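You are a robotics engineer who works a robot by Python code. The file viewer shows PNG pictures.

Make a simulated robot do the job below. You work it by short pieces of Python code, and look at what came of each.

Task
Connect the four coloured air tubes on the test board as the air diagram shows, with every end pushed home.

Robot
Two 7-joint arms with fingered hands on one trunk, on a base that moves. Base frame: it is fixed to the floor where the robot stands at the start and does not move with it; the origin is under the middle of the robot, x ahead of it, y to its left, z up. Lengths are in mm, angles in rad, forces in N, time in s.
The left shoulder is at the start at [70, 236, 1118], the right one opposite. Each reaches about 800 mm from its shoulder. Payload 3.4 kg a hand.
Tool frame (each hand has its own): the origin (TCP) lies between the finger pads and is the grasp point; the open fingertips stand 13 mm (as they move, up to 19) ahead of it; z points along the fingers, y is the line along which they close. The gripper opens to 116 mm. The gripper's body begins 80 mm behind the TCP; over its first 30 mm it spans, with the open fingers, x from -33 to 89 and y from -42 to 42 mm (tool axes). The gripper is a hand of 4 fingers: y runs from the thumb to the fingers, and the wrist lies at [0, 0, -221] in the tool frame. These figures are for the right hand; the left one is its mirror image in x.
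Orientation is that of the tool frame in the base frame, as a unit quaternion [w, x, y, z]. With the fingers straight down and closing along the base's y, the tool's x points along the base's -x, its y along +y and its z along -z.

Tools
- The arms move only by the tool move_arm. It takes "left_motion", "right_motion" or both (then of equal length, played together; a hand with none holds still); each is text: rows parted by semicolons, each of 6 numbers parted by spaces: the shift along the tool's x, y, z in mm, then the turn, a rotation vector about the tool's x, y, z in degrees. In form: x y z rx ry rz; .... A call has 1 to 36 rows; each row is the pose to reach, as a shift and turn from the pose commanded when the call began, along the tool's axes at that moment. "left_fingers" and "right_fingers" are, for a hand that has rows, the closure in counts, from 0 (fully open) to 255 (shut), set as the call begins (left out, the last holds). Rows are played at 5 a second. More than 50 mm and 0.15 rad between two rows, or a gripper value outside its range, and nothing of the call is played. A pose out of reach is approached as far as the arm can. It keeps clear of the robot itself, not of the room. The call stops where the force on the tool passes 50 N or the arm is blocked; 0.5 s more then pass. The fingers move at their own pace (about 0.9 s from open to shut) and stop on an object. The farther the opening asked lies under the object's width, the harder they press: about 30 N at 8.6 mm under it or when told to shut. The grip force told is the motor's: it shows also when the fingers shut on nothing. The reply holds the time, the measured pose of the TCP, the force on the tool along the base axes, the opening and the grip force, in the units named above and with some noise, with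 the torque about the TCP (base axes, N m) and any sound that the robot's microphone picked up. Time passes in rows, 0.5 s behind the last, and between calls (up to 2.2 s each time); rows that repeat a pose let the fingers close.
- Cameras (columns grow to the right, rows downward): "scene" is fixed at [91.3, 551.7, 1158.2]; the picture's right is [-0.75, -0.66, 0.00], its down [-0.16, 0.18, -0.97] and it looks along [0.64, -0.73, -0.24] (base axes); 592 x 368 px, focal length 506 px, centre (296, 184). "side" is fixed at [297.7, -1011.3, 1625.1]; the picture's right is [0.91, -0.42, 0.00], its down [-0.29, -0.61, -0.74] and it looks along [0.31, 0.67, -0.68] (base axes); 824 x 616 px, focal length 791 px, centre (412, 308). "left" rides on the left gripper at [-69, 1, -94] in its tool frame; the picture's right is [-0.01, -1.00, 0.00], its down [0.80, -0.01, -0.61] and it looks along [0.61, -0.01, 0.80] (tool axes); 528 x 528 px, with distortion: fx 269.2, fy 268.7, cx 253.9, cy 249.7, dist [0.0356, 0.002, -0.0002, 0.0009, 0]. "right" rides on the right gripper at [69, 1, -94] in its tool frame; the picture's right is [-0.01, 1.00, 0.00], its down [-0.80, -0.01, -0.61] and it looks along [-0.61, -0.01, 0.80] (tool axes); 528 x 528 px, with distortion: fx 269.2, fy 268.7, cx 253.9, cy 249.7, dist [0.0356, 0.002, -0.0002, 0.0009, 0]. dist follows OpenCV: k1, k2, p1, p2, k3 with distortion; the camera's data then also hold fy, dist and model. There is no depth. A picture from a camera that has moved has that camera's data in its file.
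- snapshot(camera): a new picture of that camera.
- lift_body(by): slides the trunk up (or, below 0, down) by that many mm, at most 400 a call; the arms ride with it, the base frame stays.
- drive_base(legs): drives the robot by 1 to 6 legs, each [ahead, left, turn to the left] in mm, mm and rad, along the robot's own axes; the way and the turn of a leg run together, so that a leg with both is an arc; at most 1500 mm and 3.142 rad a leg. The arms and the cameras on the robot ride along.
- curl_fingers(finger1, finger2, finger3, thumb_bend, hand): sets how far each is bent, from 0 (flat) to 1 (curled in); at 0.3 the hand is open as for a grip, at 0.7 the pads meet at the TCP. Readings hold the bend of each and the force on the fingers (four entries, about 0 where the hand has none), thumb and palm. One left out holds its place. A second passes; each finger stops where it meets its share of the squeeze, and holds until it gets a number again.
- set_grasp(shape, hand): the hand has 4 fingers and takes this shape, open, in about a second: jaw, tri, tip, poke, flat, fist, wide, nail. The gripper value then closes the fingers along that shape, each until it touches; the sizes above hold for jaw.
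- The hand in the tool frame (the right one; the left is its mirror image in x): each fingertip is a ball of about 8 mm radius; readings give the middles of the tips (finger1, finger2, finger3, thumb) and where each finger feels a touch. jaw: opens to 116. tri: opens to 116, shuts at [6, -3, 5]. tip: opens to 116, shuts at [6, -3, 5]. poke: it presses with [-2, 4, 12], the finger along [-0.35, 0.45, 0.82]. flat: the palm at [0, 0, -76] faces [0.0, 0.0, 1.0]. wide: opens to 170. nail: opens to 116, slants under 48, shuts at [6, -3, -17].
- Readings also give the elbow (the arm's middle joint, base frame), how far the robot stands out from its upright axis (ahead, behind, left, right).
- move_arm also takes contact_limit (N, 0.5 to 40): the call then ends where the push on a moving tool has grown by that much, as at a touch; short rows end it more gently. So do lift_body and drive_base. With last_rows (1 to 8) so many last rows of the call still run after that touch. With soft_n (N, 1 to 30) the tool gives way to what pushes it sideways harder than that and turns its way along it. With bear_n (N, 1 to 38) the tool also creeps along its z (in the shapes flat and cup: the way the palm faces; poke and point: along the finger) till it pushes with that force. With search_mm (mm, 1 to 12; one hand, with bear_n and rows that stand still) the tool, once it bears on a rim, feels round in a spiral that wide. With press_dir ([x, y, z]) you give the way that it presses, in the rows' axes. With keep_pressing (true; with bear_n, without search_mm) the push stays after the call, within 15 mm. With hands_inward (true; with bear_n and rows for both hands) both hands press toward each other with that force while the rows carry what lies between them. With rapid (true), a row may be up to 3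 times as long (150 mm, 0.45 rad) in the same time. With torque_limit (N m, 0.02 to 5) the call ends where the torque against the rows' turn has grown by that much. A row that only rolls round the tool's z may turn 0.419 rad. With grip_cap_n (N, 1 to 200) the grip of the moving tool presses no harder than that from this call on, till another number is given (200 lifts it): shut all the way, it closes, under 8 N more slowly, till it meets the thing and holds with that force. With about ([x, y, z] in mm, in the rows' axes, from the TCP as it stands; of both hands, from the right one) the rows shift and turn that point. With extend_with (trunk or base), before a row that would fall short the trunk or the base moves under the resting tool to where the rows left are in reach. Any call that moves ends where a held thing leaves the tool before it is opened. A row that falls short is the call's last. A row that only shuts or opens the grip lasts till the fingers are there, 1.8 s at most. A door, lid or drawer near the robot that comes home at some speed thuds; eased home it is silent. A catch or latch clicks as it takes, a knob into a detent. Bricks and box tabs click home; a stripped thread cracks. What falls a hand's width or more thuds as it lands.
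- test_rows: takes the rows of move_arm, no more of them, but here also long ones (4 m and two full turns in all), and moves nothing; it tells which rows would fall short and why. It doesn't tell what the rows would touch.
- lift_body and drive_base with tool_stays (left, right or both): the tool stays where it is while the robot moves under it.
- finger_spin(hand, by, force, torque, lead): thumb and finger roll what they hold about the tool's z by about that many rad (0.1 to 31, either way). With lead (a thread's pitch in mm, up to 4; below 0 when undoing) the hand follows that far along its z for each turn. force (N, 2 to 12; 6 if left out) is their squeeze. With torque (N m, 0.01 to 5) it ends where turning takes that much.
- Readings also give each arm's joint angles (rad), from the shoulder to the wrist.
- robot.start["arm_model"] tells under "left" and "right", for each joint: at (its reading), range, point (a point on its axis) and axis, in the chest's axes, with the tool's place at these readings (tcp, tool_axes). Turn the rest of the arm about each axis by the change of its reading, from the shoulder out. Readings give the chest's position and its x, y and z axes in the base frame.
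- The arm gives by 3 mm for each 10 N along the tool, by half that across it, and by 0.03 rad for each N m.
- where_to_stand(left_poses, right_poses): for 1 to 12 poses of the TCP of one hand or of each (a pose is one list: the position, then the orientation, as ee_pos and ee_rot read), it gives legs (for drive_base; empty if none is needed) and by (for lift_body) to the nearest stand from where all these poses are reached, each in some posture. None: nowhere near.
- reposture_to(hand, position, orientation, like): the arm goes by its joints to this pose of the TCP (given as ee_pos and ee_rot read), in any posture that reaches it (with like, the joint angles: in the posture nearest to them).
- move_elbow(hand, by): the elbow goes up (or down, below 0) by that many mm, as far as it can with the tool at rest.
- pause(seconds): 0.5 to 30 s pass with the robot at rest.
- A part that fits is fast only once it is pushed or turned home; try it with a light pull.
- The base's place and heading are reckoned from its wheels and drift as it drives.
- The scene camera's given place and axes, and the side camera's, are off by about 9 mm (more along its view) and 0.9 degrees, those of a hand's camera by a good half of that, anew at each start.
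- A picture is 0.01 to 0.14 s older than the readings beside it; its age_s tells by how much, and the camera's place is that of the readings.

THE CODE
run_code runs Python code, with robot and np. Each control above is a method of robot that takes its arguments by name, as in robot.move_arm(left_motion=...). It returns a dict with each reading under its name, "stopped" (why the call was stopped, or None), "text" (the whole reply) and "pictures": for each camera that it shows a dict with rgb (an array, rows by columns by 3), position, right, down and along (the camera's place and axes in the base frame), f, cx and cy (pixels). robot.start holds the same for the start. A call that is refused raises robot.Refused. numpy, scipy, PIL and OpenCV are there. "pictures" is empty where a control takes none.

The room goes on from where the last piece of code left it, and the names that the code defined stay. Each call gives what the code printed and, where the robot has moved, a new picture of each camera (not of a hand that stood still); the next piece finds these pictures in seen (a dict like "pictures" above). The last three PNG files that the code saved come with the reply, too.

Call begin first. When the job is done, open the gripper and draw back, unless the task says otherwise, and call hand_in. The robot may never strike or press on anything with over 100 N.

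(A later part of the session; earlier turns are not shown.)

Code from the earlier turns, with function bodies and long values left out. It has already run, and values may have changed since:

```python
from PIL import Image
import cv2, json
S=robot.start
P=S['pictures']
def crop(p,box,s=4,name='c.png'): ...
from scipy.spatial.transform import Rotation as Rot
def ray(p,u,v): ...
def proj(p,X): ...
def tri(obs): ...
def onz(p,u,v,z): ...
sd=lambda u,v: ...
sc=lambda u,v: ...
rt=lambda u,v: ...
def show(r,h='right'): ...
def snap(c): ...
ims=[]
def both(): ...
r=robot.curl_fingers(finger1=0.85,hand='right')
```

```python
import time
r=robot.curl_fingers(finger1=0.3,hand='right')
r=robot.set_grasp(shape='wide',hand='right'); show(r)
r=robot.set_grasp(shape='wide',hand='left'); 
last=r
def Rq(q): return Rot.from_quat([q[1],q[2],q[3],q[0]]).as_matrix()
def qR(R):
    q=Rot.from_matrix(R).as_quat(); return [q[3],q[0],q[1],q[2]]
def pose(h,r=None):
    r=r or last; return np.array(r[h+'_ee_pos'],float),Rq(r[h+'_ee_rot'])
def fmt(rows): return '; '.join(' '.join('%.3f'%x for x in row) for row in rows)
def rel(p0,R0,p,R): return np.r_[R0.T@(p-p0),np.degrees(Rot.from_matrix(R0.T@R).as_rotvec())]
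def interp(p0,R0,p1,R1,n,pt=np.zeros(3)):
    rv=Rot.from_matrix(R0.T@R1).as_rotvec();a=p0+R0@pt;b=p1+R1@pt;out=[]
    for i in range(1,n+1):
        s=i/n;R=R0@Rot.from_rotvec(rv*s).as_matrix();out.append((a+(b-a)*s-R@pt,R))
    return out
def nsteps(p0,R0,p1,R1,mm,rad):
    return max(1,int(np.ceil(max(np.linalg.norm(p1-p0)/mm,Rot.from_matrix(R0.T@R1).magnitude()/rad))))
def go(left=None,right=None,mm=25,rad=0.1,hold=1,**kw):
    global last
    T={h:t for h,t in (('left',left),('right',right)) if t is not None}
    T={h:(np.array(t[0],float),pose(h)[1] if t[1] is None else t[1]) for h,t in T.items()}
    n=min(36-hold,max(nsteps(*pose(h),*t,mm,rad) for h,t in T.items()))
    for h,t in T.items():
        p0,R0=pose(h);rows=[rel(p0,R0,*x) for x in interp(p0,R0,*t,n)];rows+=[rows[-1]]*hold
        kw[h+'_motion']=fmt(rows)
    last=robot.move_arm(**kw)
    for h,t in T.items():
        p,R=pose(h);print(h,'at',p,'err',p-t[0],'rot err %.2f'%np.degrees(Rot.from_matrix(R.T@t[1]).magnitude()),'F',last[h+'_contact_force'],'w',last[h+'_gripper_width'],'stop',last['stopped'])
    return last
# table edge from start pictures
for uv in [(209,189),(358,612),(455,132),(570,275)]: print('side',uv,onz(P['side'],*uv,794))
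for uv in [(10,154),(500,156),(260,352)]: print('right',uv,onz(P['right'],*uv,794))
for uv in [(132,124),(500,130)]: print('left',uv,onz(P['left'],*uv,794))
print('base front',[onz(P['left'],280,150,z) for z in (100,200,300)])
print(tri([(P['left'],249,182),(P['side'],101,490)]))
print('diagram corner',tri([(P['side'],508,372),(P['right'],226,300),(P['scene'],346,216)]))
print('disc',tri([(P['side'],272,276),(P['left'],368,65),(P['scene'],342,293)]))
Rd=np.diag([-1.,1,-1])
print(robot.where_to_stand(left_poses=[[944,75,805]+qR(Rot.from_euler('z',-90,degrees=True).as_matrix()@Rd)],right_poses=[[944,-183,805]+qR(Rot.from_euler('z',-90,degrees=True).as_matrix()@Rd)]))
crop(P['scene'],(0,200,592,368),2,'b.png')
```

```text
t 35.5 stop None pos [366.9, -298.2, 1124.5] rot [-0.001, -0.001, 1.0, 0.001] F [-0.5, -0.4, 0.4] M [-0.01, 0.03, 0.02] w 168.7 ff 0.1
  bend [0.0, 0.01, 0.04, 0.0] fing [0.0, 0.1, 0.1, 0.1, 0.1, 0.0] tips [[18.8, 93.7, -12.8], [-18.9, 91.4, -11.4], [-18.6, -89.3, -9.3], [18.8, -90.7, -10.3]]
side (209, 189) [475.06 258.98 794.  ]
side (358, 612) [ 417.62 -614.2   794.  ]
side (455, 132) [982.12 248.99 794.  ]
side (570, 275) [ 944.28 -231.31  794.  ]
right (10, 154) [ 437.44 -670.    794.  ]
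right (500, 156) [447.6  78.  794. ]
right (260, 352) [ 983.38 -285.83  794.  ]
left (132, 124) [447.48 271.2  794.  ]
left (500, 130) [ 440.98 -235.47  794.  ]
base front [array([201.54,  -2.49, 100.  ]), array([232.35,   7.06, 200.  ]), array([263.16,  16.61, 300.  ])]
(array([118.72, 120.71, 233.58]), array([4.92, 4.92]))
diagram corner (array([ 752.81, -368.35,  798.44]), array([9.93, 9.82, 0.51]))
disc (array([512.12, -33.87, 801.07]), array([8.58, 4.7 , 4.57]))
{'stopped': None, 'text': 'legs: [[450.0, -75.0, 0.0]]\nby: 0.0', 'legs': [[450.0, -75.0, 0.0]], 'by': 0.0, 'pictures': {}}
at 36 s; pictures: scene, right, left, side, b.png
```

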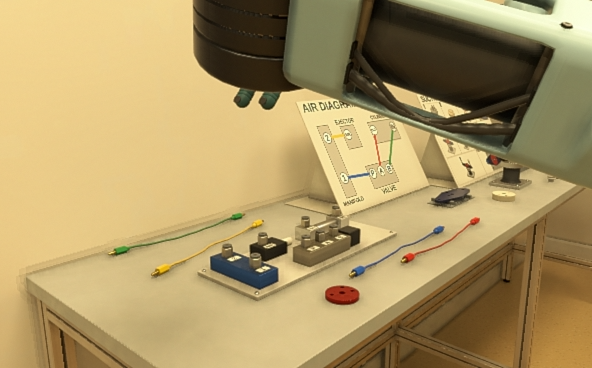

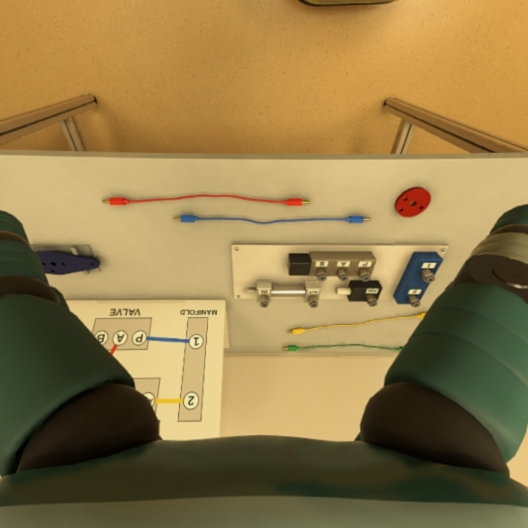

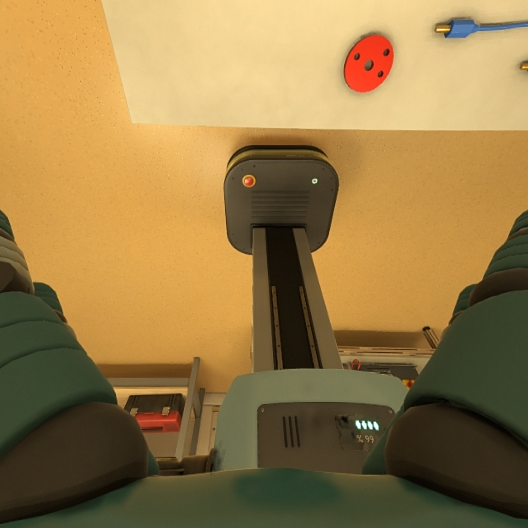

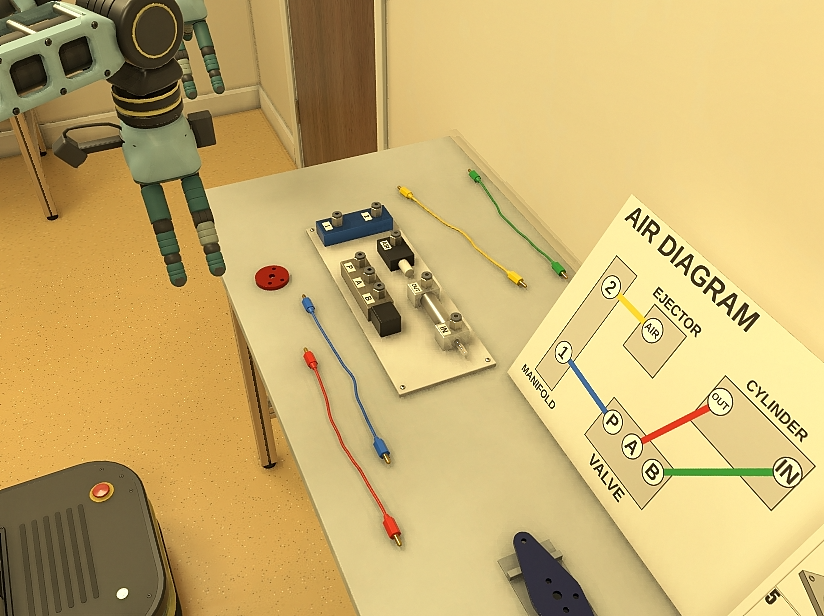

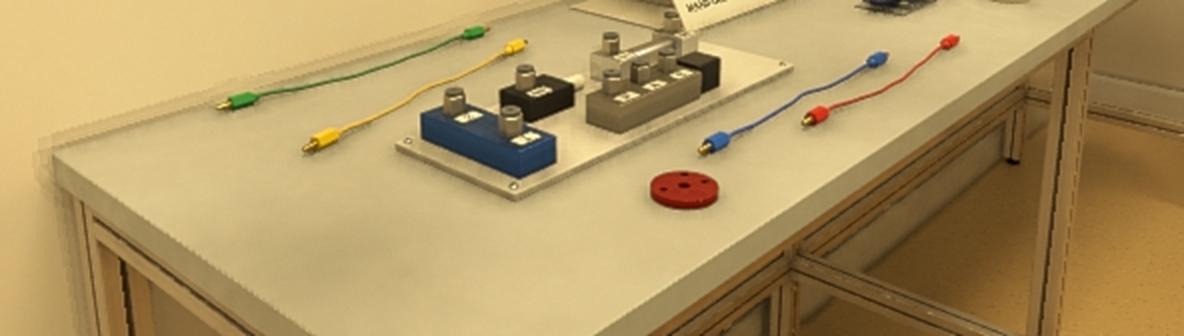

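```python
from scipy.optimize import least_squares
AM=S['arm_model']
def fk(h,q,chest=np.zeros(3)):
    m=AM[h];R=np.eye(3);t=np.zeros(3);pts=[]
    for i in range(7):
        p=np.array(m['point'][i]);a=np.array(m['axis'][i]);a=a/np.linalg.norm(a)
        pts.append(R@p+t+chest)
        Ri=Rot.from_rotvec(a*(q[i]-m['at'][i])).as_matrix()
        t=t+R@(p-Ri@p);R=R@Ri
    return R@np.array(m['tcp'])+t+chest,R@np.array(m['tool_axes']).T,np.array(pts)
rng=np.random.default_rng(0)
def ik(h,p,R,chest,q0,w=0.0,qref=None):
    lo,hi=np.array(AM[h]['range']).T
    qref=q0 if qref is None else qref
    def f(q):
        a,b,_=fk(h,q,chest);return np.r_[a-p,200*Rot.from_matrix(R.T@b).as_rotvec(),w*(q-qref)]
    s=least_squares(f,np.clip(q0,lo+.02,hi-.02),bounds=(lo+.01,hi-.01),max_nfev=60)
    return s.x,np.linalg.norm(s.fun[:6]),np.min(np.r_[s.x-lo,hi-s.x])
def iks(h,p,R,chest,n=10):
    lo,hi=np.array(AM[h]['range']).T;out=[]
    for i in range(n):
        q,e,m=ik(h,p,R,chest,rng.uniform(lo,hi),w=0.3,qref=(lo+hi)/2)
        if e<1.5 and not any(np.abs(q-o[0]).max()<.15 for o in out): out.append((q,m,fk(h,q,chest)[2][3]))
    return out
def Rz(d): return Rot.from_euler('z',d,degrees=True).as_matrix()
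def Rhand(h,z,cam):
    z=np.array(z,float);z/=np.linalg.norm(z);x=np.array(cam,float);x-=z*(x@z);x/=np.linalg.norm(x)
    if h=='left':x=-x
    return np.stack([x,np.cross(z,x),z],1)
def Rins(h,yaw,tilt=0):
    c,s=np.cos(np.radians(tilt)),np.sin(np.radians(tilt))
    return Rhand(h,Rz(yaw)@[c,0,-s],[0,0,1])
RpR=Rhand('right',[0,0,-1],[0,1,0]);RpL=Rhand('left',[0,0,-1],[0,-1,0])
t0=time.time()
for bx,bz in [(250,1118),(400,1118)]:
  ch=np.array([bx,-80,bz]);print('chest',ch)
  for nm,h,p,R in [('pickY','right',[867,-175,806],RpR),('pickY','left',[801,76,806],RpL),('AIR','right',[713,-62,881],Rins('right',-15)),('2','left',[714,23,881],Rins('left',-70)),
     ('OUT','right',[714,-180,881],Rins('right',55)),('A','left',[639,-134,881],Rins('left',-20))]:
    print(nm,h)
    for o in iks(h,np.array(p,float),R,ch,6): print('   ',o[0],'m %.2f'%o[1],o[2])
print(time.time()-t0)
```

```text
chest [ 250  -80 1118]
pickY right
    [ 1.39 -0.   -1.51  0.47  1.43 -1.44  0.47] m 0.40 [ 586.8  -286.87 1071.29]
    [ 1.62 -0.39  2.56  0.47 -2.49 -1.23  0.12] m 0.01 [ 577.16 -225.87 1106.98]
pickY left
    [ 1.42  0.51 -1.63  1.27 -1.66  1.41 -2.37] m 0.60 [ 567.22  264.83 1078.96]
    [ 0.92  0.33 -0.79  1.27  0.82 -1.81  0.6 ] m 0.20 [541.47 227.35 975.13]
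    [ 0.84  0.24 -0.62  1.27  0.63 -1.88  0.51] m 0.13 [534.5  206.3  956.72]
AIR right
    [ 0.89  0.05 -1.79  1.67 -0.64 -2.   -2.99] m 0.01 [ 527.52 -302.07  941.56]
2 left
    [ 0.81  1.13 -1.42  1.79  0.23  0.65  2.34] m 0.66 [ 422.51  392.63 1023.5 ]
    [-0.04  0.43 -0.08  1.79 -1.22  1.07 -2.99] m 0.01 [335.93 267.99 867.24]
    [-0.04  0.4  -0.06  1.79  1.9  -1.09  0.16] m 0.72 [335.37 262.43 864.81]
OUT right
    [ 0.31  1.12 -0.96  1.99  0.46  0.34  1.99] m 0.52 [ 376.13 -552.01  991.29]
    [ 0.57  1.18 -1.25  1.99 -2.38 -0.41 -1.39] m 0.48 [ 394.89 -557.5  1013.65]
A left
    [-0.06  0.33 -1.14  2.09 -1.31 -0.85  2.88] m 0.12 [313.61 221.58 850.85]
    [-0.41  0.11 -0.87  2.09  1.65  0.48 -0.36] m 0.42 [225.52 165.98 859.05]
    [-0.86 -0.39 -0.6   2.09  1.82 -0.14 -0.94] m 0.01 [147.14  37.54 938.06]
    [ 0.17  0.41 -1.34  2.09  1.92  1.05 -0.18] m 0.42 [368.69 239.54 860.89]
chest [ 400  -80 1118]
pickY right
    [ 1.36  0.55 -1.58  1.66  1.38 -1.46  1.12] m 0.54 [ 710.05 -433.53 1065.71]
    [ 1.67  0.49 -1.97  1.65 -1.51  1.21 -2.01] m 0.60 [ 720.86 -421.16 1132.13]
    [ 1.92  0.34 -2.3   1.66 -1.23  0.97 -2.06] m 0.26 [ 722.54 -387.68 1191.23]
pickY left
    [ 1.04  0.83 -1.28  2.03  1.21 -1.62  1.13] m 0.38 [ 648.3   339.94 1021.39]
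    [ 1.24  0.85 -1.5   2.03 -1.84  1.5  -1.97] m 0.49 [ 658.58  344.16 1055.19]
AIR right
    [-0.07  0.06 -1.42  1.86 -1.65 -1.67  2.93] m 0.08 [ 452.21 -303.61  844.14]
    [-0.82 -0.26 -0.93  1.86  0.74  1.    0.11] m 0.14 [ 290.76 -221.83  929.62]
2 left
    [-0.69  0.95 -0.07  2.25  2.53 -0.67 -0.39] m 0.26 [388.05 377.84 975.02]
    [-0.44  1.34 -0.44  2.25  0.12  0.58  2.13] m 0.26 [ 459.21  420.2  1039.55]
    [ 0.09  1.45 -1.02  2.25  0.38  0.61  1.91] m 0.26 [ 487.86  425.16 1061.74]
    [2.96 1.73 2.41 2.25 0.29 0.59 1.99] m 0.01 [ 477.26  423.94 1053.73]
OUT right
    [-0.88  0.55  0.03  2.38  2.14 -0.6  -0.24] m 0.14 [ 306.68 -460.33  948.81]
    [-0.5   1.38 -0.57  2.38  0.84  0.51  1.33] m 0.14 [ 456.05 -580.76 1047.38]
    [-0.16  1.44 -0.92  2.38  0.95  0.57  1.24] m 0.14 [ 474.78 -583.36 1057.31]
    [-0.86  0.26  0.11  2.38  1.87 -0.84 -0.07] m 0.14 [ 286.63 -389.71  925.02]
A left
    [-0.87  0.23 -1.01  2.17 -2.3  -0.61 -2.99] m 0.01 [270.26 196.14 930.44]
    [-0.89  0.22 -0.99  2.17  0.8   0.59  0.18] m 0.26 [265.42 192.06 934.83]
10.72983169555664
at 36 s; pictures: none, as the robot has not moved
```

```python
ims=[]
still='0 0 0 0 0 0;0 0 0 0 0 0;0 0 0 0 0 0'
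for sh in ['poke','fist','flat']:
    r=robot.set_grasp(shape=sh,hand='right');r=robot.pause(seconds=1);print(sh);show(r);ims.append(both())
r=robot.set_grasp(shape='nail',hand='right')
r=robot.move_arm(right_motion=still,right_fingers=200);show(r)
for b in (0.6,0.6,0.64):
    r=robot.curl_fingers(finger2=b,finger3=b,hand='right');show(r)
ims.append(both()); last=r
Image.fromarray(np.vstack([np.hstack(ims[:2]),np.hstack(ims[2:])])).save('a.png')
```

```text
poke
t 39.0 stop None pos [366.9, -298.1, 1124.4] rot [-0.001, -0.001, 1.0, 0.001] F [0.1, -0.6, 0.5] M [-0.01, -0.01, 0.01] w 0.0 ff 0.0
  bend [0.73, 0.73, 0.73, 0.24] fing [0.1, 0.0, 0.0, 0.1, 0.1, 0.0] tips [[18.5, 13.4, -21.2], [-19.0, 12.6, -21.2], [-18.8, -11.9, -20.8], [1.3, -0.5, 6.1]]
fist
t 41.6 stop None pos [366.9, -298.2, 1124.4] rot [-0.001, -0.001, 1.0, 0.001] F [-0.7, 1.2, -0.7] M [-0.03, 0.0, 0.0] w 0.0 ff 0.1
  bend [0.79, 0.72, 0.74, 0.7] fing [0.0, 0.0, 0.0, 0.0, 0.0, 0.1] tips [[18.8, -14.6, 1.2], [-19.6, 4.3, 0.7], [-19.3, -2.9, -0.2], [7.5, -1.9, 4.8]]
flat
t 43.5 stop None pos [366.9, -298.1, 1124.4] rot [-0.001, -0.001, 1.0, 0.001] F [0.9, -0.2, 0.6] M [0.02, -0.02, 0.0] w 0.2 ff 0.0
  bend [0.63, 0.64, 0.63, 0.0] fing [0.0, 0.1, 0.0, 0.0, 0.0, 0.0] tips [[19.3, 11.8, 13.8], [-19.0, 10.0, 13.1], [-20.0, -10.9, 13.0], [8.6, 15.0, 4.0]]
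t 46.6 stop None pos [366.9, -298.1, 1124.4] rot [-0.001, -0.001, 1.0, 0.001] F [-0.7, -0.1, 0.5] M [-0.03, -0.01, 0.01] w 24.6 ff 0.0
  bend [0.66, 0.66, 0.66, 0.48] fing [0.0, 0.0, 0.1, 0.0, 0.0, 0.1] tips [[19.0, 21.0, -18.1], [-19.6, 19.4, -17.4], [-18.8, -20.7, -16.3], [17.5, -20.1, -16.4]]
t 48.0 stop None pos [366.9, -298.2, 1124.4] rot [-0.001, -0.001, 1.0, 0.001] F [-0.8, -0.5, -0.1] M [-0.01, 0.01, -0.01] w 25.7 ff 0.1
  bend [0.66, 0.72, 0.72, 0.48] fing [0.0, 0.0, 0.0, 0.0, 0.0, 0.1] tips [[19.0, 21.0, -18.1], [-19.2, 9.6, -6.0], [-18.9, -10.5, -6.1], [17.5, -20.1, -16.4]]
t 49.0 stop None pos [366.9, -298.2, 1124.4] rot [-0.001, -0.001, 1.0, 0.001] F [0.3, 0.3, 0.7] M [-0.03, 0.0, 0.01] w 25.7 ff 0.0
  bend [0.66, 0.61, 0.61, 0.48] fing [0.0, 0.1, 0.0, 0.1, 0.1, 0.1] tips [[19.0, 21.0, -18.1], [-18.3, 22.0, 3.8], [-19.2, -22.4, 3.7], [17.5, -20.1, -16.4]]
t 49.9 stop None pos [366.9, -298.2, 1124.4] rot [-0.001, -0.001, 1.0, 0.001] F [0.8, -0.2, 0.2] M [-0.02, 0.03, -0.01] w 25.7 ff 0.1
  bend [0.66, 0.64, 0.64, 0.48] fing [0.0, 0.1, 0.1, 0.0, 0.0, 0.0] tips [[19.0, 21.0, -18.1], [-18.8, 17.2, 5.2], [-18.6, -17.5, 4.9], [17.5, -20.1, -16.4]]
at 50 s; pictures: scene, right, side, a.png
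```

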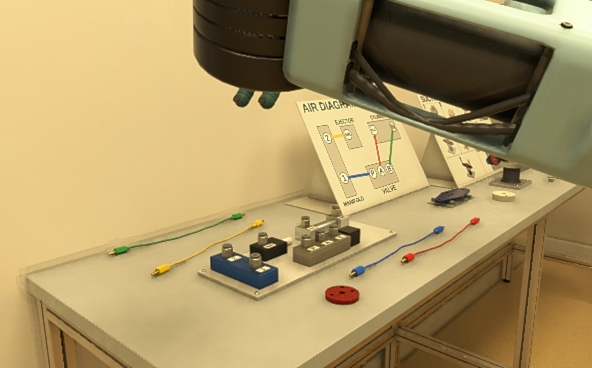

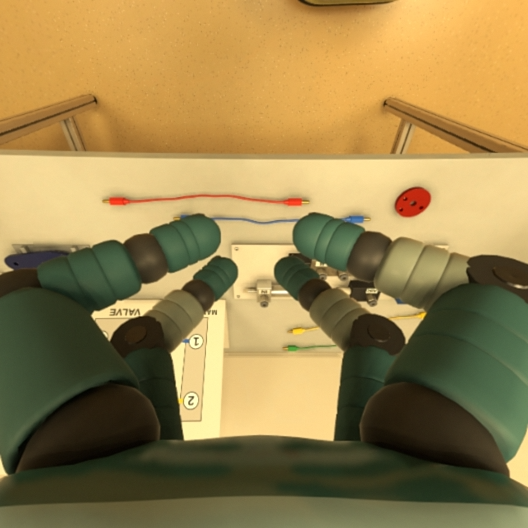

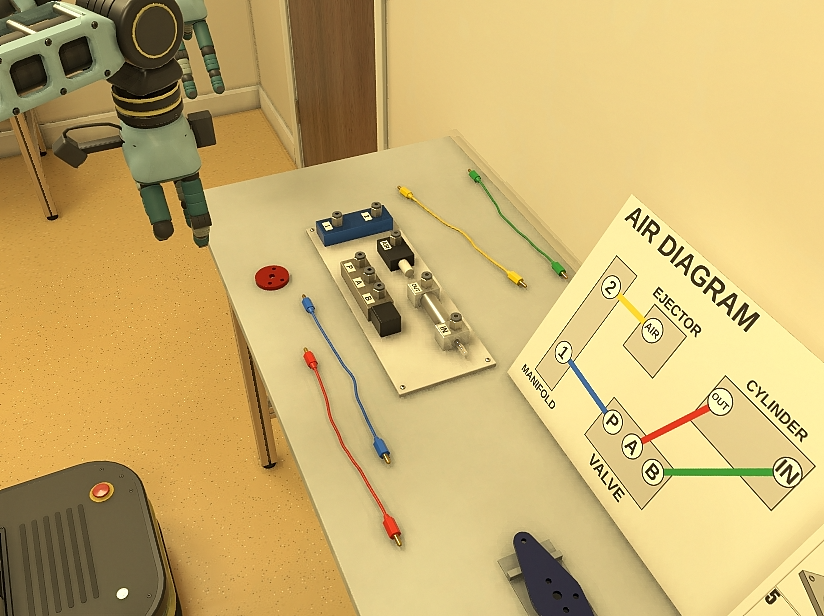

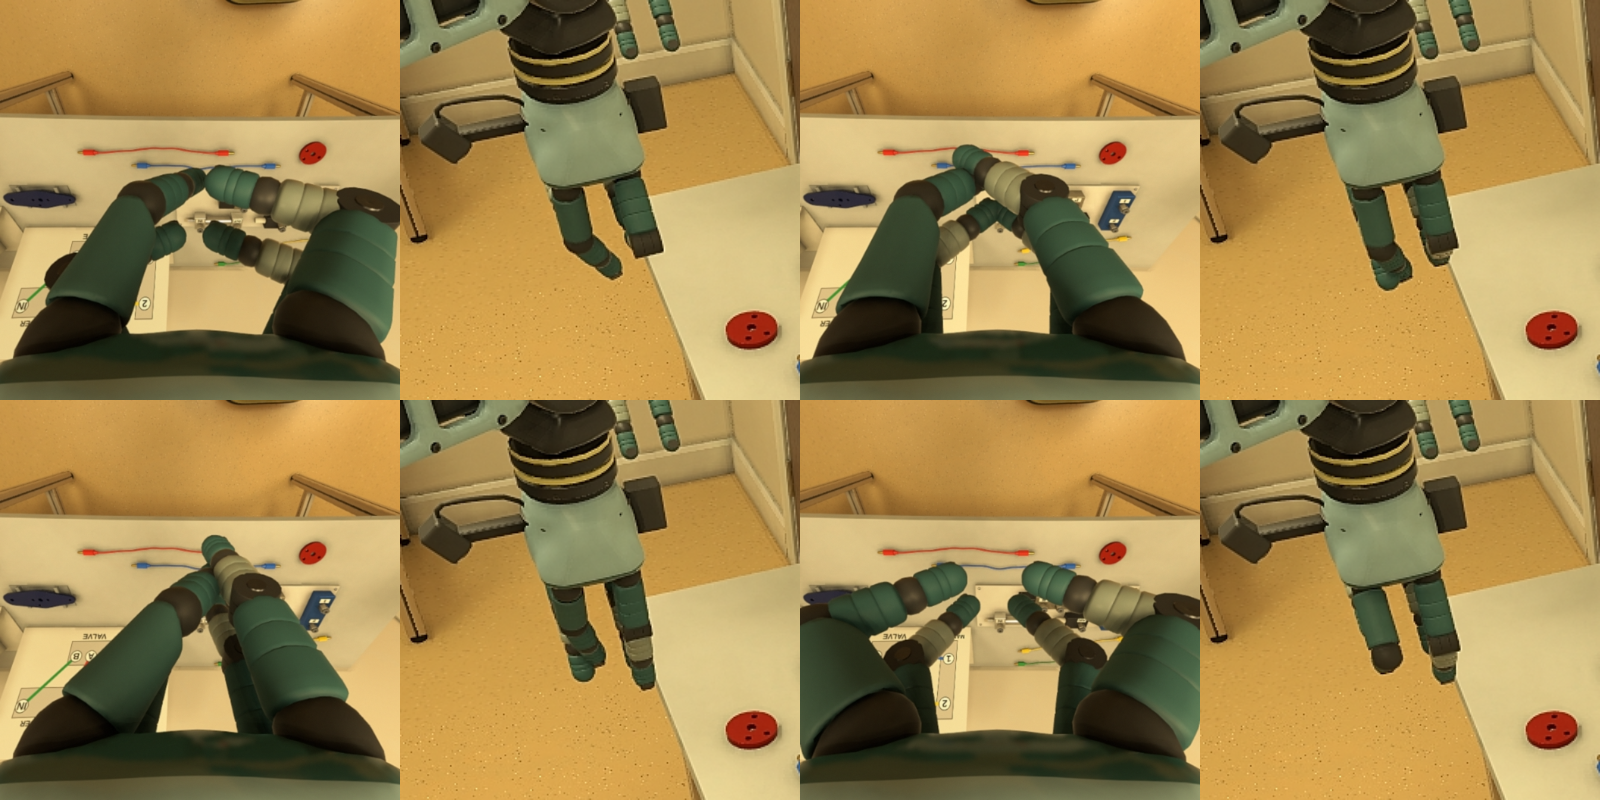

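```python
TILT=28.
PIN={'right':np.array([-19,0,4.5]),'left':np.array([19,0,4.5])}
up=np.array([0,0,1.])
def Rpick(h,tyaw,tilt=TILT):
    t=Rz(tyaw)@[1,0,0];c,s=np.cos(np.radians(tilt)),np.sin(np.radians(tilt))
    return Rhand(h,t*s-up*c,-t*c-up*s)
def at(h,pin,R): return np.array(pin,float)-R@PIN[h],R
print('diagram top',tri([(P['side'],631,195),(P['scene'],297,100)]))
pr=seen['right']
# finger geometry from the picture (tool frame)
p0,R0=pose('right')
for nm,uv,x in [('Btip',(222,270),-19),('Bdip',(197,297),-19),('Bpip',(135,338),-19),('Atip',(197,234),19),('Adip',(143,256),19),('Apip',(18,285),19)]:
    o,d=ray(pr,*uv);o=R0.T@(o-p0);d=R0.T@d;print(nm,o+d*(x-o[0])/d[0])
for ch in ([330,-60,1118],[330,-60,1200]):
  ch=np.array(ch,float);print('chest',ch)
  for nm,h,(p,R) in [('pickY','right',at('right',[867,-194,803],Rpick('right',-78))),('AIR','right',at('right',[713,-62,862],Rins('right',65,TILT))),
     ('pickY','left',at('left',[801,95,803],Rpick('left',100))),('2','left',at('left',[714,23,862],Rins('left',-65,TILT)))]:
    print(nm,h)
    for o in iks(h,p,R,ch,8): print('   ',o[0],'m %.2f'%o[1],o[2])
```

```text
diagram top (array([ 904.11, -370.9 , 1054.64]), array([4.93, 4.93]))
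Btip [-19.   -14.39   1.87]
Bdip [-19.   -23.53 -15.49]
Bpip [-19.   -43.01 -35.47]
Atip [ 19.   -16.95 -23.3 ]
Adip [ 19.   -30.66 -34.48]
Apip [ 19.   -57.95 -45.74]
chest [ 330.  -60. 1118.]
pickY right
    [ 0.68 -0.22 -0.47  1.18  2.78  2.   -2.99] m 0.01 [ 584.28 -224.39  929.64]
    [ 0.68 -0.21 -0.48  1.18 -0.35 -2.    0.15] m 0.01 [ 584.69 -225.24  929.73]
    [ 1.59  0.1  -2.03  1.18 -1.69  1.53 -2.25] m 0.48 [ 672.26 -298.61 1110.87]
    [ 1.59  0.1  -2.04  1.18  1.45 -1.52  0.89] m 0.48 [ 672.28 -298.37 1111.49]
    [ 0.93  0.06 -0.99  1.18  0.35 -2.    0.52] m 0.01 [ 627.3  -289.22  967.7 ]
AIR right
    [ 0.54  0.98 -1.05  2.35 -2.3   0.57 -1.46] m 0.16 [ 499.03 -508.73  977.86]
    [-1.05  2.56  0.5   2.35 -0.79 -0.51 -2.27] m 0.01 [ 614.05 -435.13 1213.89]
    [ 0.11  0.71 -0.6   2.35  0.91 -0.85  1.32] m 0.16 [ 444.46 -460.61  903.73]
    [ 0.45  0.95 -0.95  2.35  0.87 -0.61  1.61] m 0.16 [ 490.17 -503.63  964.69]
pickY left
    [ 1.55  0.23 -1.95  1.35 -1.63  1.66 -1.84] m 0.34 [ 669.44  213.95 1103.22]
2 left
    [ 1.99  1.2  -2.56  2.37 -0.82 -0.05 -2.64] m 0.01 [ 510.5   426.28 1141.93]
    [ 0.43  1.31 -0.92  2.37 -1.76  0.37 -1.93] m 0.14 [ 452.55  434.75 1040.43]
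    [-0.24  0.08  0.05  2.37  1.02 -1.49  0.71] m 0.14 [361.79 199.83 846.36]
chest [ 330.  -60. 1200.]
pickY right
    [ 1.08  0.08 -1.47  0.97  0.77 -1.67  0.73] m 0.34 [ 641.5  -289.45 1073.97]
    [ 0.79 -0.04 -0.9   0.97  0.14 -1.79  0.47] m 0.22 [ 604.28 -263.21 1022.18]
    [ 1.2   0.08 -1.7   0.97 -2.15  1.58 -2.34] m 0.43 [ 652.76 -288.94 1098.63]
AIR right
    [-0.27  0.2  -0.3   2.16  0.89 -1.05  0.7 ] m 0.36 [ 352.01 -342.71  933.39]
    [-0.03  0.65 -0.63  2.16  0.95 -0.69  1.06] m 0.36 [ 414.14 -447.13  971.74]
    [ 0.38  0.9  -1.09  2.16 -2.34  0.41 -1.65] m 0.36 [ 479.96 -494.79 1030.06]
    [ 0.25  0.85 -0.94  2.16  0.87 -0.48  1.35] m 0.36 [ 462.18 -486.04 1013.18]
pickY left
    [ 0.5  -0.22 -0.39  1.16 -0.43 -1.97  0.51] m 0.04 [547.5  105.58 980.94]
    [ 0.95  0.19 -1.3   1.16  0.73 -1.88  1.08] m 0.12 [ 624.63  200.01 1046.96]
    [ 1.41  0.14 -2.05  1.16 -1.68  1.52 -1.87] m 0.49 [ 666.09  189.05 1142.96]
2 left
    [-0.04  1.02 -0.6   2.18  1.4  -0.47  0.83] m 0.34 [ 415.37  401.02 1041.91]
    [ 0.42  1.2  -1.13  2.18 -1.68  0.23 -2.21] m 0.34 [ 459.61  421.99 1092.26]
    [ 0.06  1.08 -0.71  2.18 -1.72  0.4  -2.28] m 0.34 [ 427.57  409.05 1055.97]
at 50 s; pictures: none, as the robot has not moved
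```

```python
def chest(): return np.array(last['chest position'],float)
def chestR(): return np.array(last['chest axes'],float).T
def jq(h): return np.array(last[h+'_joint angles'],float)
QREF=np.array([0.7,0.8,-1.2,1.9,1.0,-0.9,1.0])
def ikb(h,p,R,q0=QREF,w=0.5):
    C=chestR();q,e,m=ik(h,C.T@(np.array(p,float)-chest()),C.T@R,np.zeros(3),q0,w=w,qref=QREF);return q,e,m,C@fk(h,q)[2][3]+chest()
robot.set_grasp(shape='wide',hand='right')
last=robot.lift_body(by=60)
for h,p,R in [('right',[430,-230,1080],Rins('right',55,55)),('left',[430,200,1080],Rins('left',-55,55))]:
    q,e,m,el=ikb(h,p,R);print(q,e,m,el)
    try:
        last=robot.reposture_to(hand=h,position=list(map(float,p)),orientation=qR(R),like=q.tolist());show(last,h);print(jq(h))
    except robot.Refused as ex: print('refused',ex)
```

```text
[ 1.07  1.47 -0.76  2.2   1.86 -1.25  1.33] 0.0017106043561606402 0.3172674677195171 [ 120.88 -505.88 1174.35]
t 55.4 stop None pos [430.3, -228.9, 1080.3] rot [-0.139, 0.846, 0.44, 0.269] F [0.6, -0.2, 0.2] M [0.0, 0.02, -0.02] w 169.6 ff 0.0
  bend [0.0, 0.0, 0.0, 0.0] fing [0.0, 0.0, 0.0, 0.1, 0.0, 0.0] tips [[18.4, 95.3, -14.6], [-18.4, 94.6, -14.6], [-18.8, -94.3, -13.5], [19.2, -94.1, -13.2]]
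[ 0.83  1.47 -0.53  2.22  1.83 -1.25  1.34]
[ 1.05  1.38 -0.76  2.24  1.76 -1.26  1.45] 0.0015667190574176373 0.26984491231607777 [ 142.89  500.63 1169.53]
t 59.7 stop None pos [429.9, 200.7, 1079.7] rot [0.268, 0.439, 0.846, -0.14] F [0.0, 0.0, 0.4] M [-0.02, 0.01, -0.01] w 170.1 ff 0.1
  bend [0.0, 0.0, 0.0, 0.0] fing [0.1, 0.1, 0.1, 0.1, 0.0, 0.1] tips [[-19.2, 93.5, -14.2], [19.3, 93.7, -14.1], [19.0, -94.4, -13.6], [-19.6, -95.0, -13.8]]
[ 1.1   1.39 -0.79  2.24  1.78 -1.26  1.45]
at 60 s; pictures: scene, right, left, side
```

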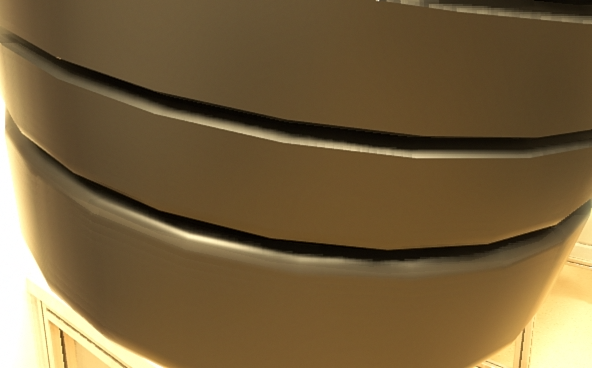

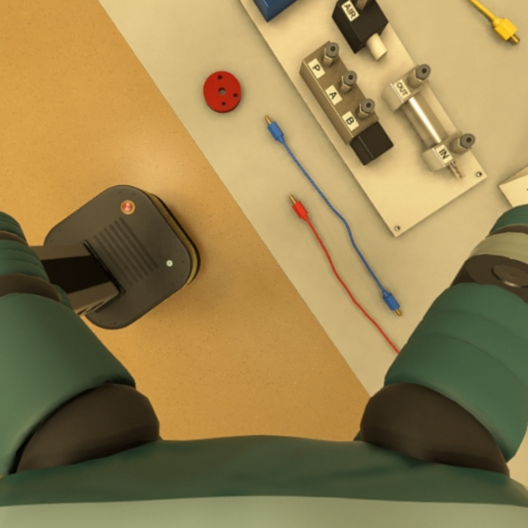

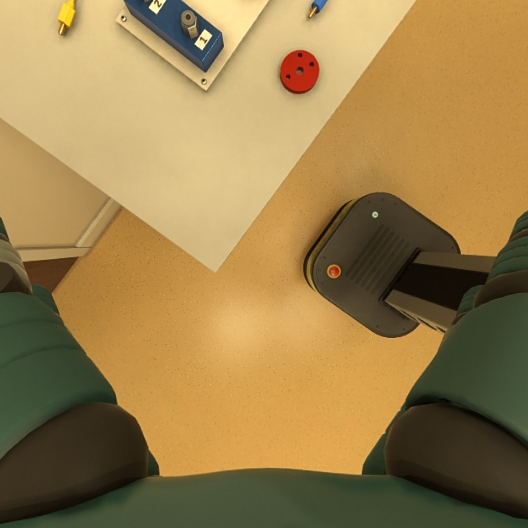

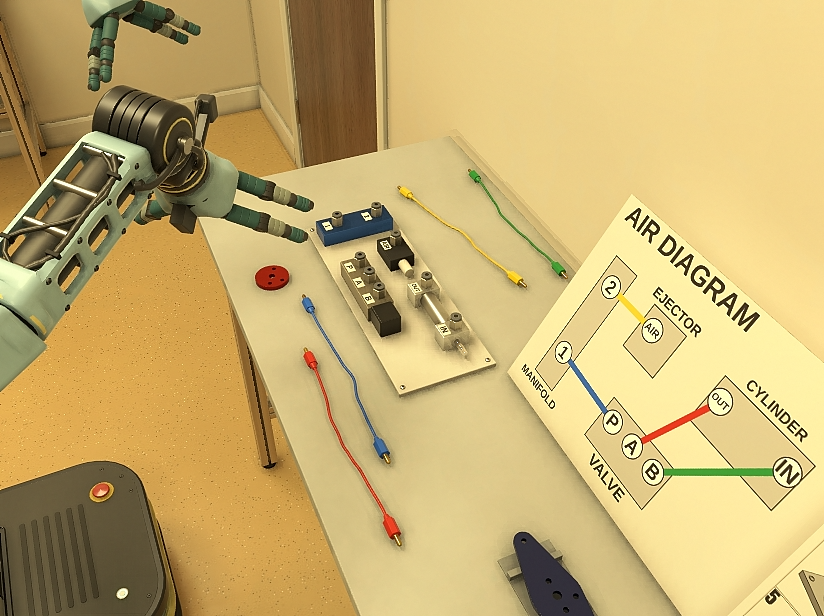

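```python
last=robot.drive_base(legs=[[300,-50,0]]);print(last['text'][-700:]);print(pose('left')[0],pose('right')[0])
```

```text
0.44, 0.267]
right_contact_force: [-0.1, -0.5, 0.7]
right_moment: [-0.02, 0.01, 0.03]
right_gripper_width: 169.6
right_finger_force: 0.0
right_shape: wide
right_bend: [0.0, 0.0, 0.0, 0.0]
right_finger forces: [0.0, 0.1, 0.1, 0.1, 0.1, 0.1]
right_fingertips: [[18.4, 95.3, -14.6], [-18.4, 94.6, -14.6], [-18.8, -94.3, -13.5], [19.2, -94.1, -13.2]]
right_joint angles: [0.899, 1.464, -0.593, 2.21, 1.84, -1.258, 1.342]
right_elbow: [415.8, -554.7, 1172.8]
trunk travel left (down, up): [-689.0, 251.0]
robot x, y, heading: [293.2, -47.3, 0.003]
stands out: [526.0, 263.0, 571.0, 575.0]
chest position: [299.4, -47.4, 1181.3]
chest axes: [[1.0, 0.0, -0.0027], [0.0, 1.0, 0.0003], [0.0027, -0.0003, 1.0]]
[ 727.4  153.3 1078.6] [ 728.1 -276.9 1080.1]
at 62 s; pictures: scene, right, left, side
```

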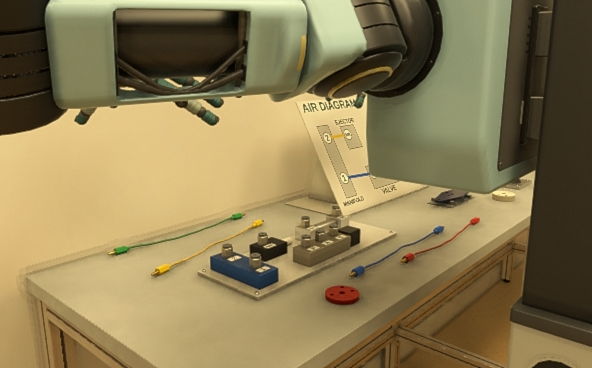

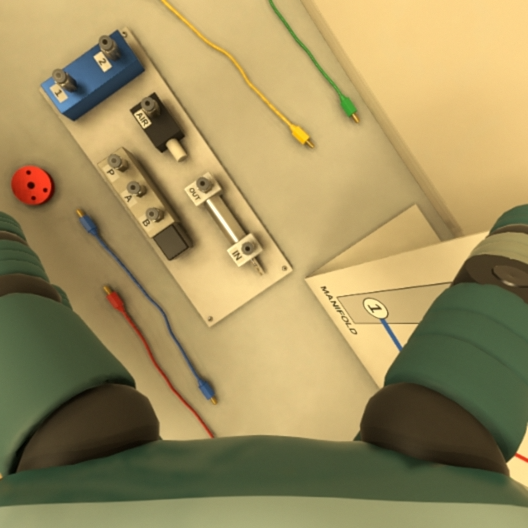

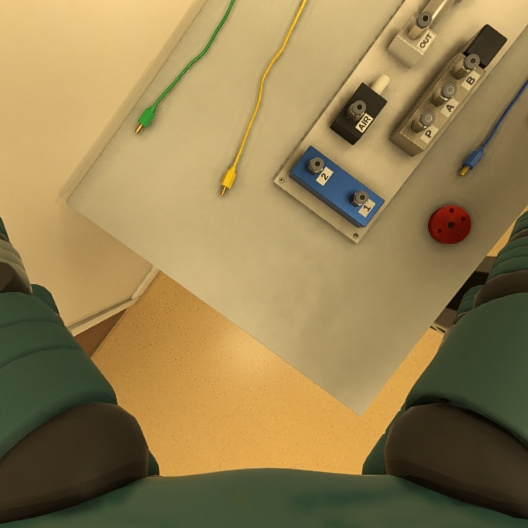

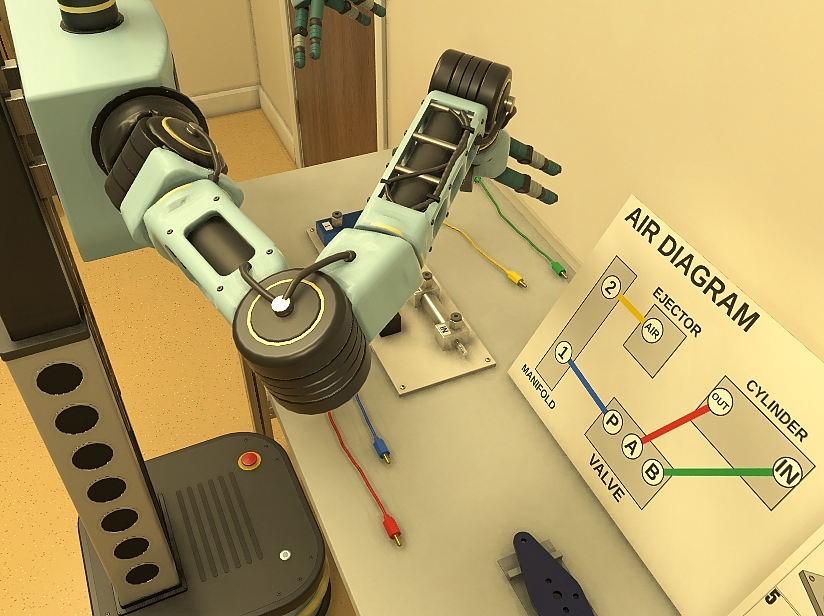

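```python
views=[]
def grab(cam,tag=''):
    global last
    r=robot.snapshot(camera=cam);p=dict(r['pictures'][cam]);p['cam']=cam;p['tag']=tag
    rr=r if 'left_ee_pos' in r else last
    p['pose']={h:pose(h,rr) for h in ('left','right')};p['tips']={h:np.array(rr[h+'_fingertips']) for h in ('left','right')}
    return p
r=robot.snapshot(camera='right');print(r.keys())
go(left=([680,240,1050],Rins('left',-55,55)))
for p,yaw,t in [([690,-180,960],60,45),([690,-80,950],70,35),([680,-20,950],45,50),([660,-150,940],20,45),([660,-250,950],35,60),([720,-120,970],95,30)]:
    go(right=(p,Rins('right',yaw,t)),hold=2);robot.pause(seconds=0.5);views.append(grab('right'));print(jq('right'),last['right_elbow'])
def sheet(vs,name,n=3):
    ims=[v['rgb'] for v in vs]
    while len(ims)%n: ims.append(np.zeros_like(ims[0]))
    Image.fromarray(np.vstack([np.hstack(ims[i:i+n]) for i in range(0,len(ims),n)])).save(name)
sheet(views,'a.png')
```

```text
dict_keys(['stopped', 'text', 'taken', 'pictures'])
left at [ 680.   240.6 1051.3] err [0.  0.6 1.3] rot err 0.33 F [-0.1, -0.3, -0.5] w 170.1 stop None
right at [ 689.9 -179.9  958.1] err [-0.1  0.1 -1.9] rot err 0.25 F [-0.3, 0.5, 0.0] w 169.6 stop None
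[ 0.59  1.42 -0.83  2.43  1.39 -0.73  1.45] [417.2, -552.5, 1141.3]
right at [690.  -81.1 951. ] err [ 0.  -1.1  1. ] rot err 0.30 F [0.4, -0.1, -0.5] w 169.6 stop None
[ 0.58  1.05 -0.93  2.33  1.23 -0.72  1.38] [465.5, -507.9, 1062.1]
right at [679.8 -19.3 950.6] err [-0.2  0.7  0.6] rot err 0.56 F [-0.3, -0.6, 0.4] w 169.6 stop None
[ 0.7   0.54 -1.09  2.37  0.54 -1.46  2.21] [537.5, -401.8, 1005.0]
right at [671.3 -69.5 945.1] err [11.3 80.5  5.1] rot err 16.07 F [0.4, -0.7, -0.5] w 169.6 stop None
[ 0.61  0.69 -1.07  2.51  0.43 -1.47  2.35] [507.2, -439.5, 1003.8]
right at [673.3 -71.3 946.6] err [ 13.3 178.7  -3.4] rot err 11.86 F [0.4, 0.1, -0.8] w 169.6 stop None
[ 0.61  0.7  -1.06  2.51  0.43 -1.47  2.35] [508.3, -441.4, 1003.3]
right at [ 720.  -121.9  967.9] err [ 0.  -1.9 -2.1] rot err 0.19 F [0.3, -0.3, -0.1] w 169.6 stop None
[ 0.68  0.96 -0.81  1.9   2.01 -1.09  0.46] [491.4, -492.3, 1056.7]
at 78 s; pictures: scene, right, left, side, a.png
```

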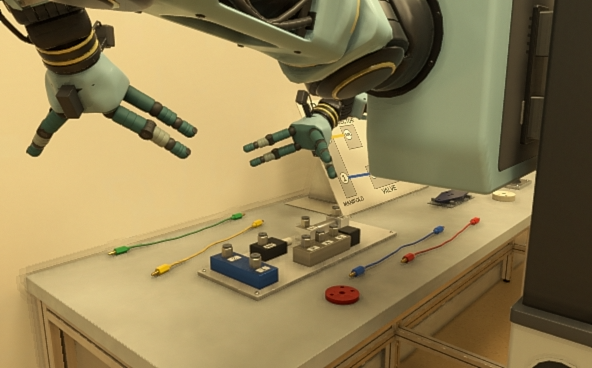

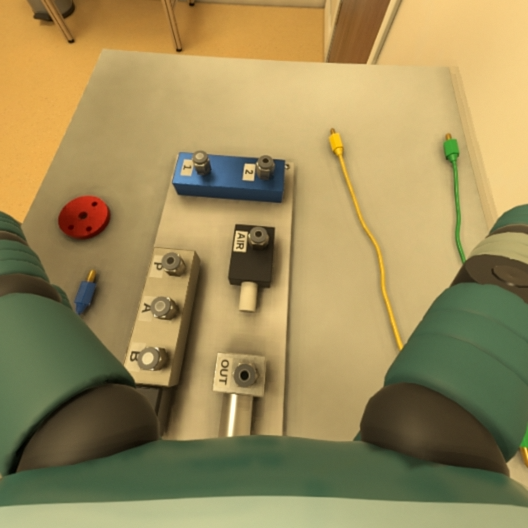

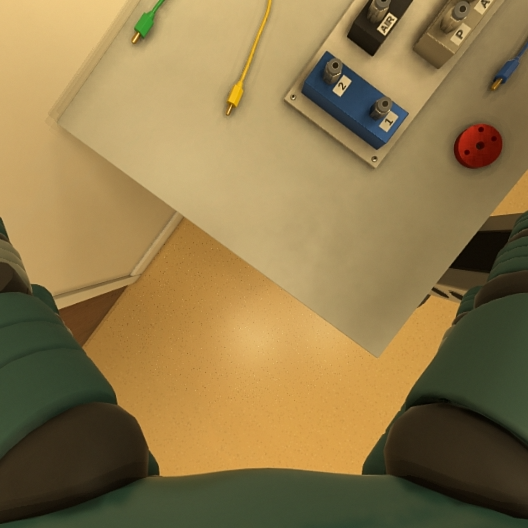

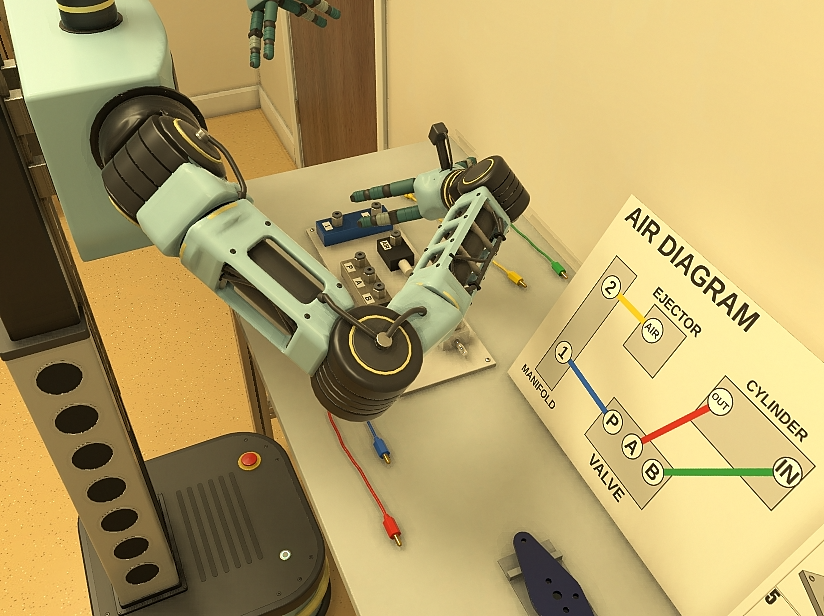

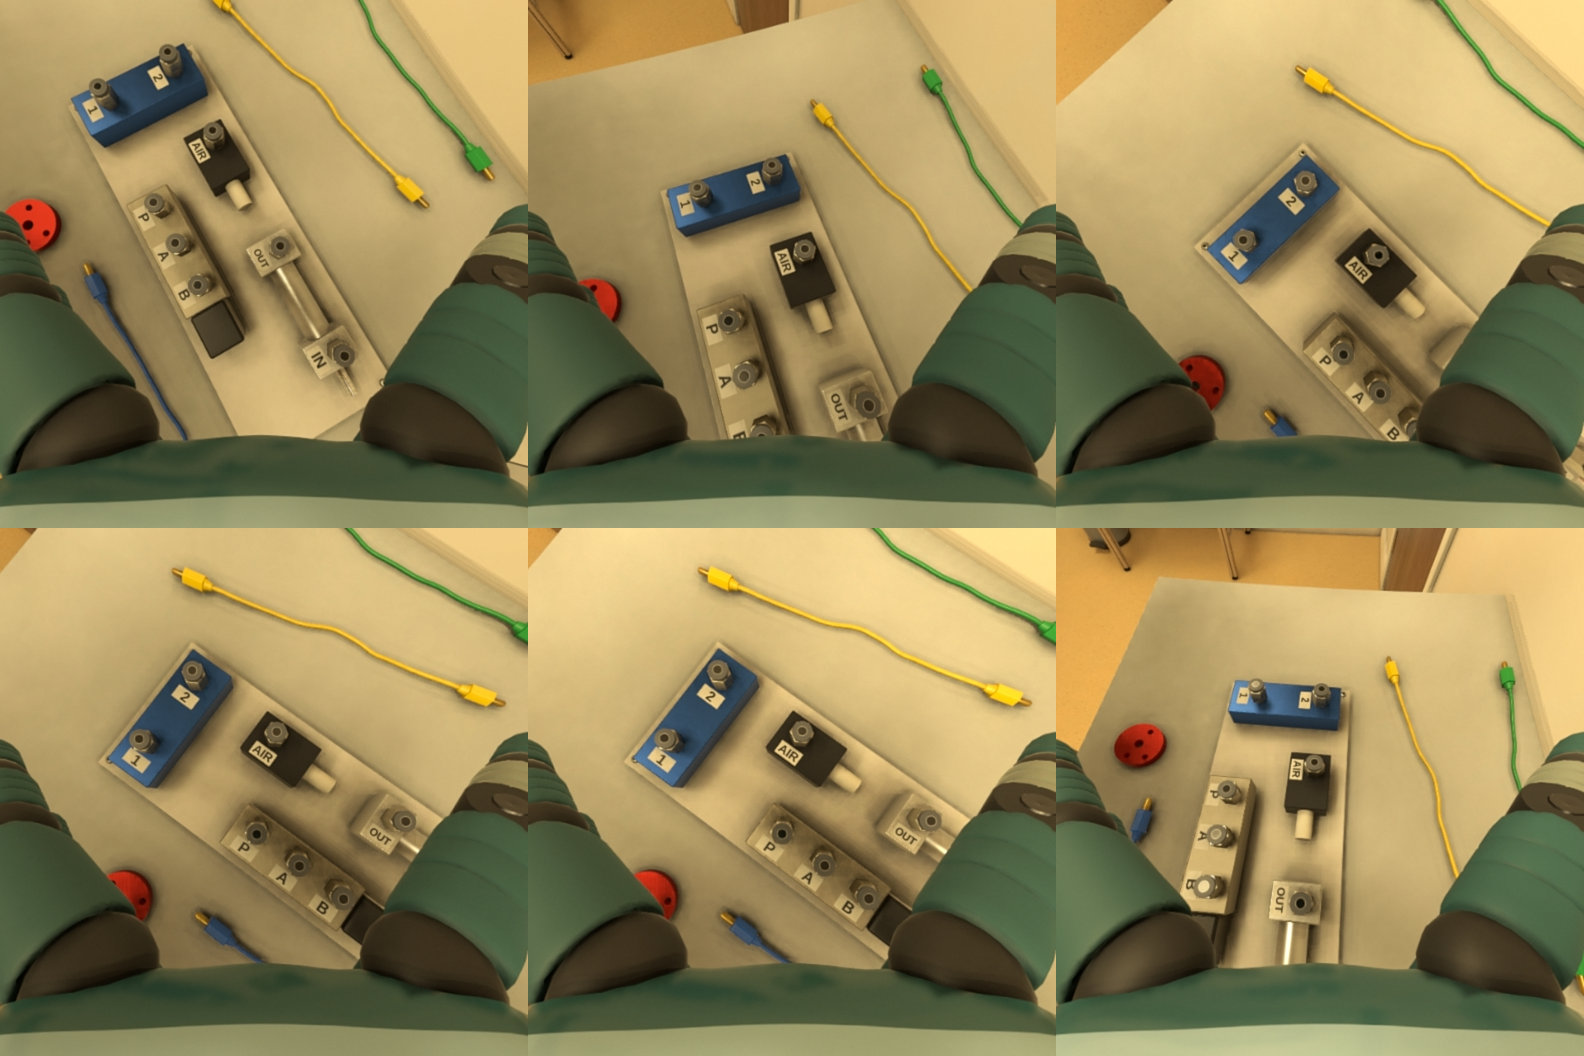

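```python
def chk(h,p,R):
    q,e,m,el=ikb(h,p,R,q0=jq(h));return e<2 and m>0.05,q,el
def wait(s=0.5):
    global last
    last=robot.pause(seconds=s);return last
def look(h,p,R):
    ok,q,el=chk(h,p,R)
    if not ok: print('skip',p,q);return
    go(**{h:(p,R)},hold=2);wait();views.append(grab(h));print('   ',jq(h),last[h+'_elbow'])
n0=len(views)
look('right',[690,-190,915],Rins('right',90,25))
look('right',[720,-230,930],Rins('right',75,50))
look('right',[760,-150,930],Rins('right',90,70))
go(right=([720,-280,1080],Rins('right',65,55)))
look('left',[690,40,950],Rins('left',-65,45))
look('left',[690,-30,920],Rins('left',-85,25))
look('left',[690,-140,930],Rins('left',-55,35))
look('left',[720,-100,950],Rins('left',-40,50))
look('left',[740,20,930],Rins('left',-90,70))
look('left',[680,-190,930],Rins('left',-70,45))
sheet(views[n0:],'a.png')
```

```text
right at [ 690.8 -189.9  915.3] err [0.8 0.1 0.3] rot err 0.41 F [0.3, -0.1, -0.3] w 169.6 stop None
    [ 0.32  1.19 -0.68  1.92  2.26 -0.97  0.09] [419.7, -531.0, 1077.9]
right at [ 718.9 -229.3  930.6] err [-1.1  0.7  0.6] rot err 0.48 F [0.0, -0.2, 0.5] w 169.6 stop None
    [ 0.56  1.3  -0.75  2.1   1.76 -0.99  0.81] [435.3, -541.5, 1115.8]
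right at [ 762.1 -152.1  929.1] err [ 2.1 -2.1 -0.9] rot err 0.62 F [0.2, 0.1, 0.4] w 169.6 stop None
    [ 0.99  0.72 -0.99  1.82  1.39 -1.55  0.95] [557.9, -446.8, 1075.1]
right at [ 719.3 -279.3 1082.1] err [-0.7  0.7  2.1] rot err 0.45 F [0.1, -0.6, -0.1] w 169.6 stop None
left at [689.   39.3 948.7] err [-1.  -0.7 -1.3] rot err 0.49 F [1.0, -0.6, 0.3] w 170.1 stop None
    [ 0.85  1.23 -1.11  2.4   1.27 -0.8   1.54] [457.5, 440.4, 1114.0]
left at [690.6 -31.4 921.2] err [ 0.6 -1.4  1.2] rot err 0.27 F [0.5, -0.2, 0.5] w 170.1 stop None
    [ 0.64  0.99 -1.09  2.06  1.91 -0.61  0.53] [479.7, 404.2, 1051.8]
skip [690, -140, 930] [ 2.27 -0.13 -2.56  2.21  2.85  0.72  1.22]
left at [719.3 -99.2 950.2] err [-0.7  0.8  0.2] rot err 0.24 F [-1.1, 1.0, -0.7] w 170.1 stop None
    [ 0.88  0.44 -1.21  2.19  0.55 -1.44  2.35] [572.3, 279.1, 1026.0]
left at [739.8  20.9 928.8] err [-0.2  0.9 -1.2] rot err 0.51 F [-0.3, 1.1, -0.4] w 170.1 stop None
    [ 1.07  0.7  -1.12  1.89  1.41 -1.47  1.07] [568.6, 344.4, 1082.0]
left at [ 682.3 -190.9  929.2] err [ 2.3 -0.9 -0.8] rot err 0.25 F [-0.1, -0.5, 0.3] w 170.1 stop None
    [ 0.84  0.31 -1.24  2.    0.74 -1.12  1.84] [572.8, 246.6, 1011.4]
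at 103 s; pictures: scene, right, left, side, a.png
```

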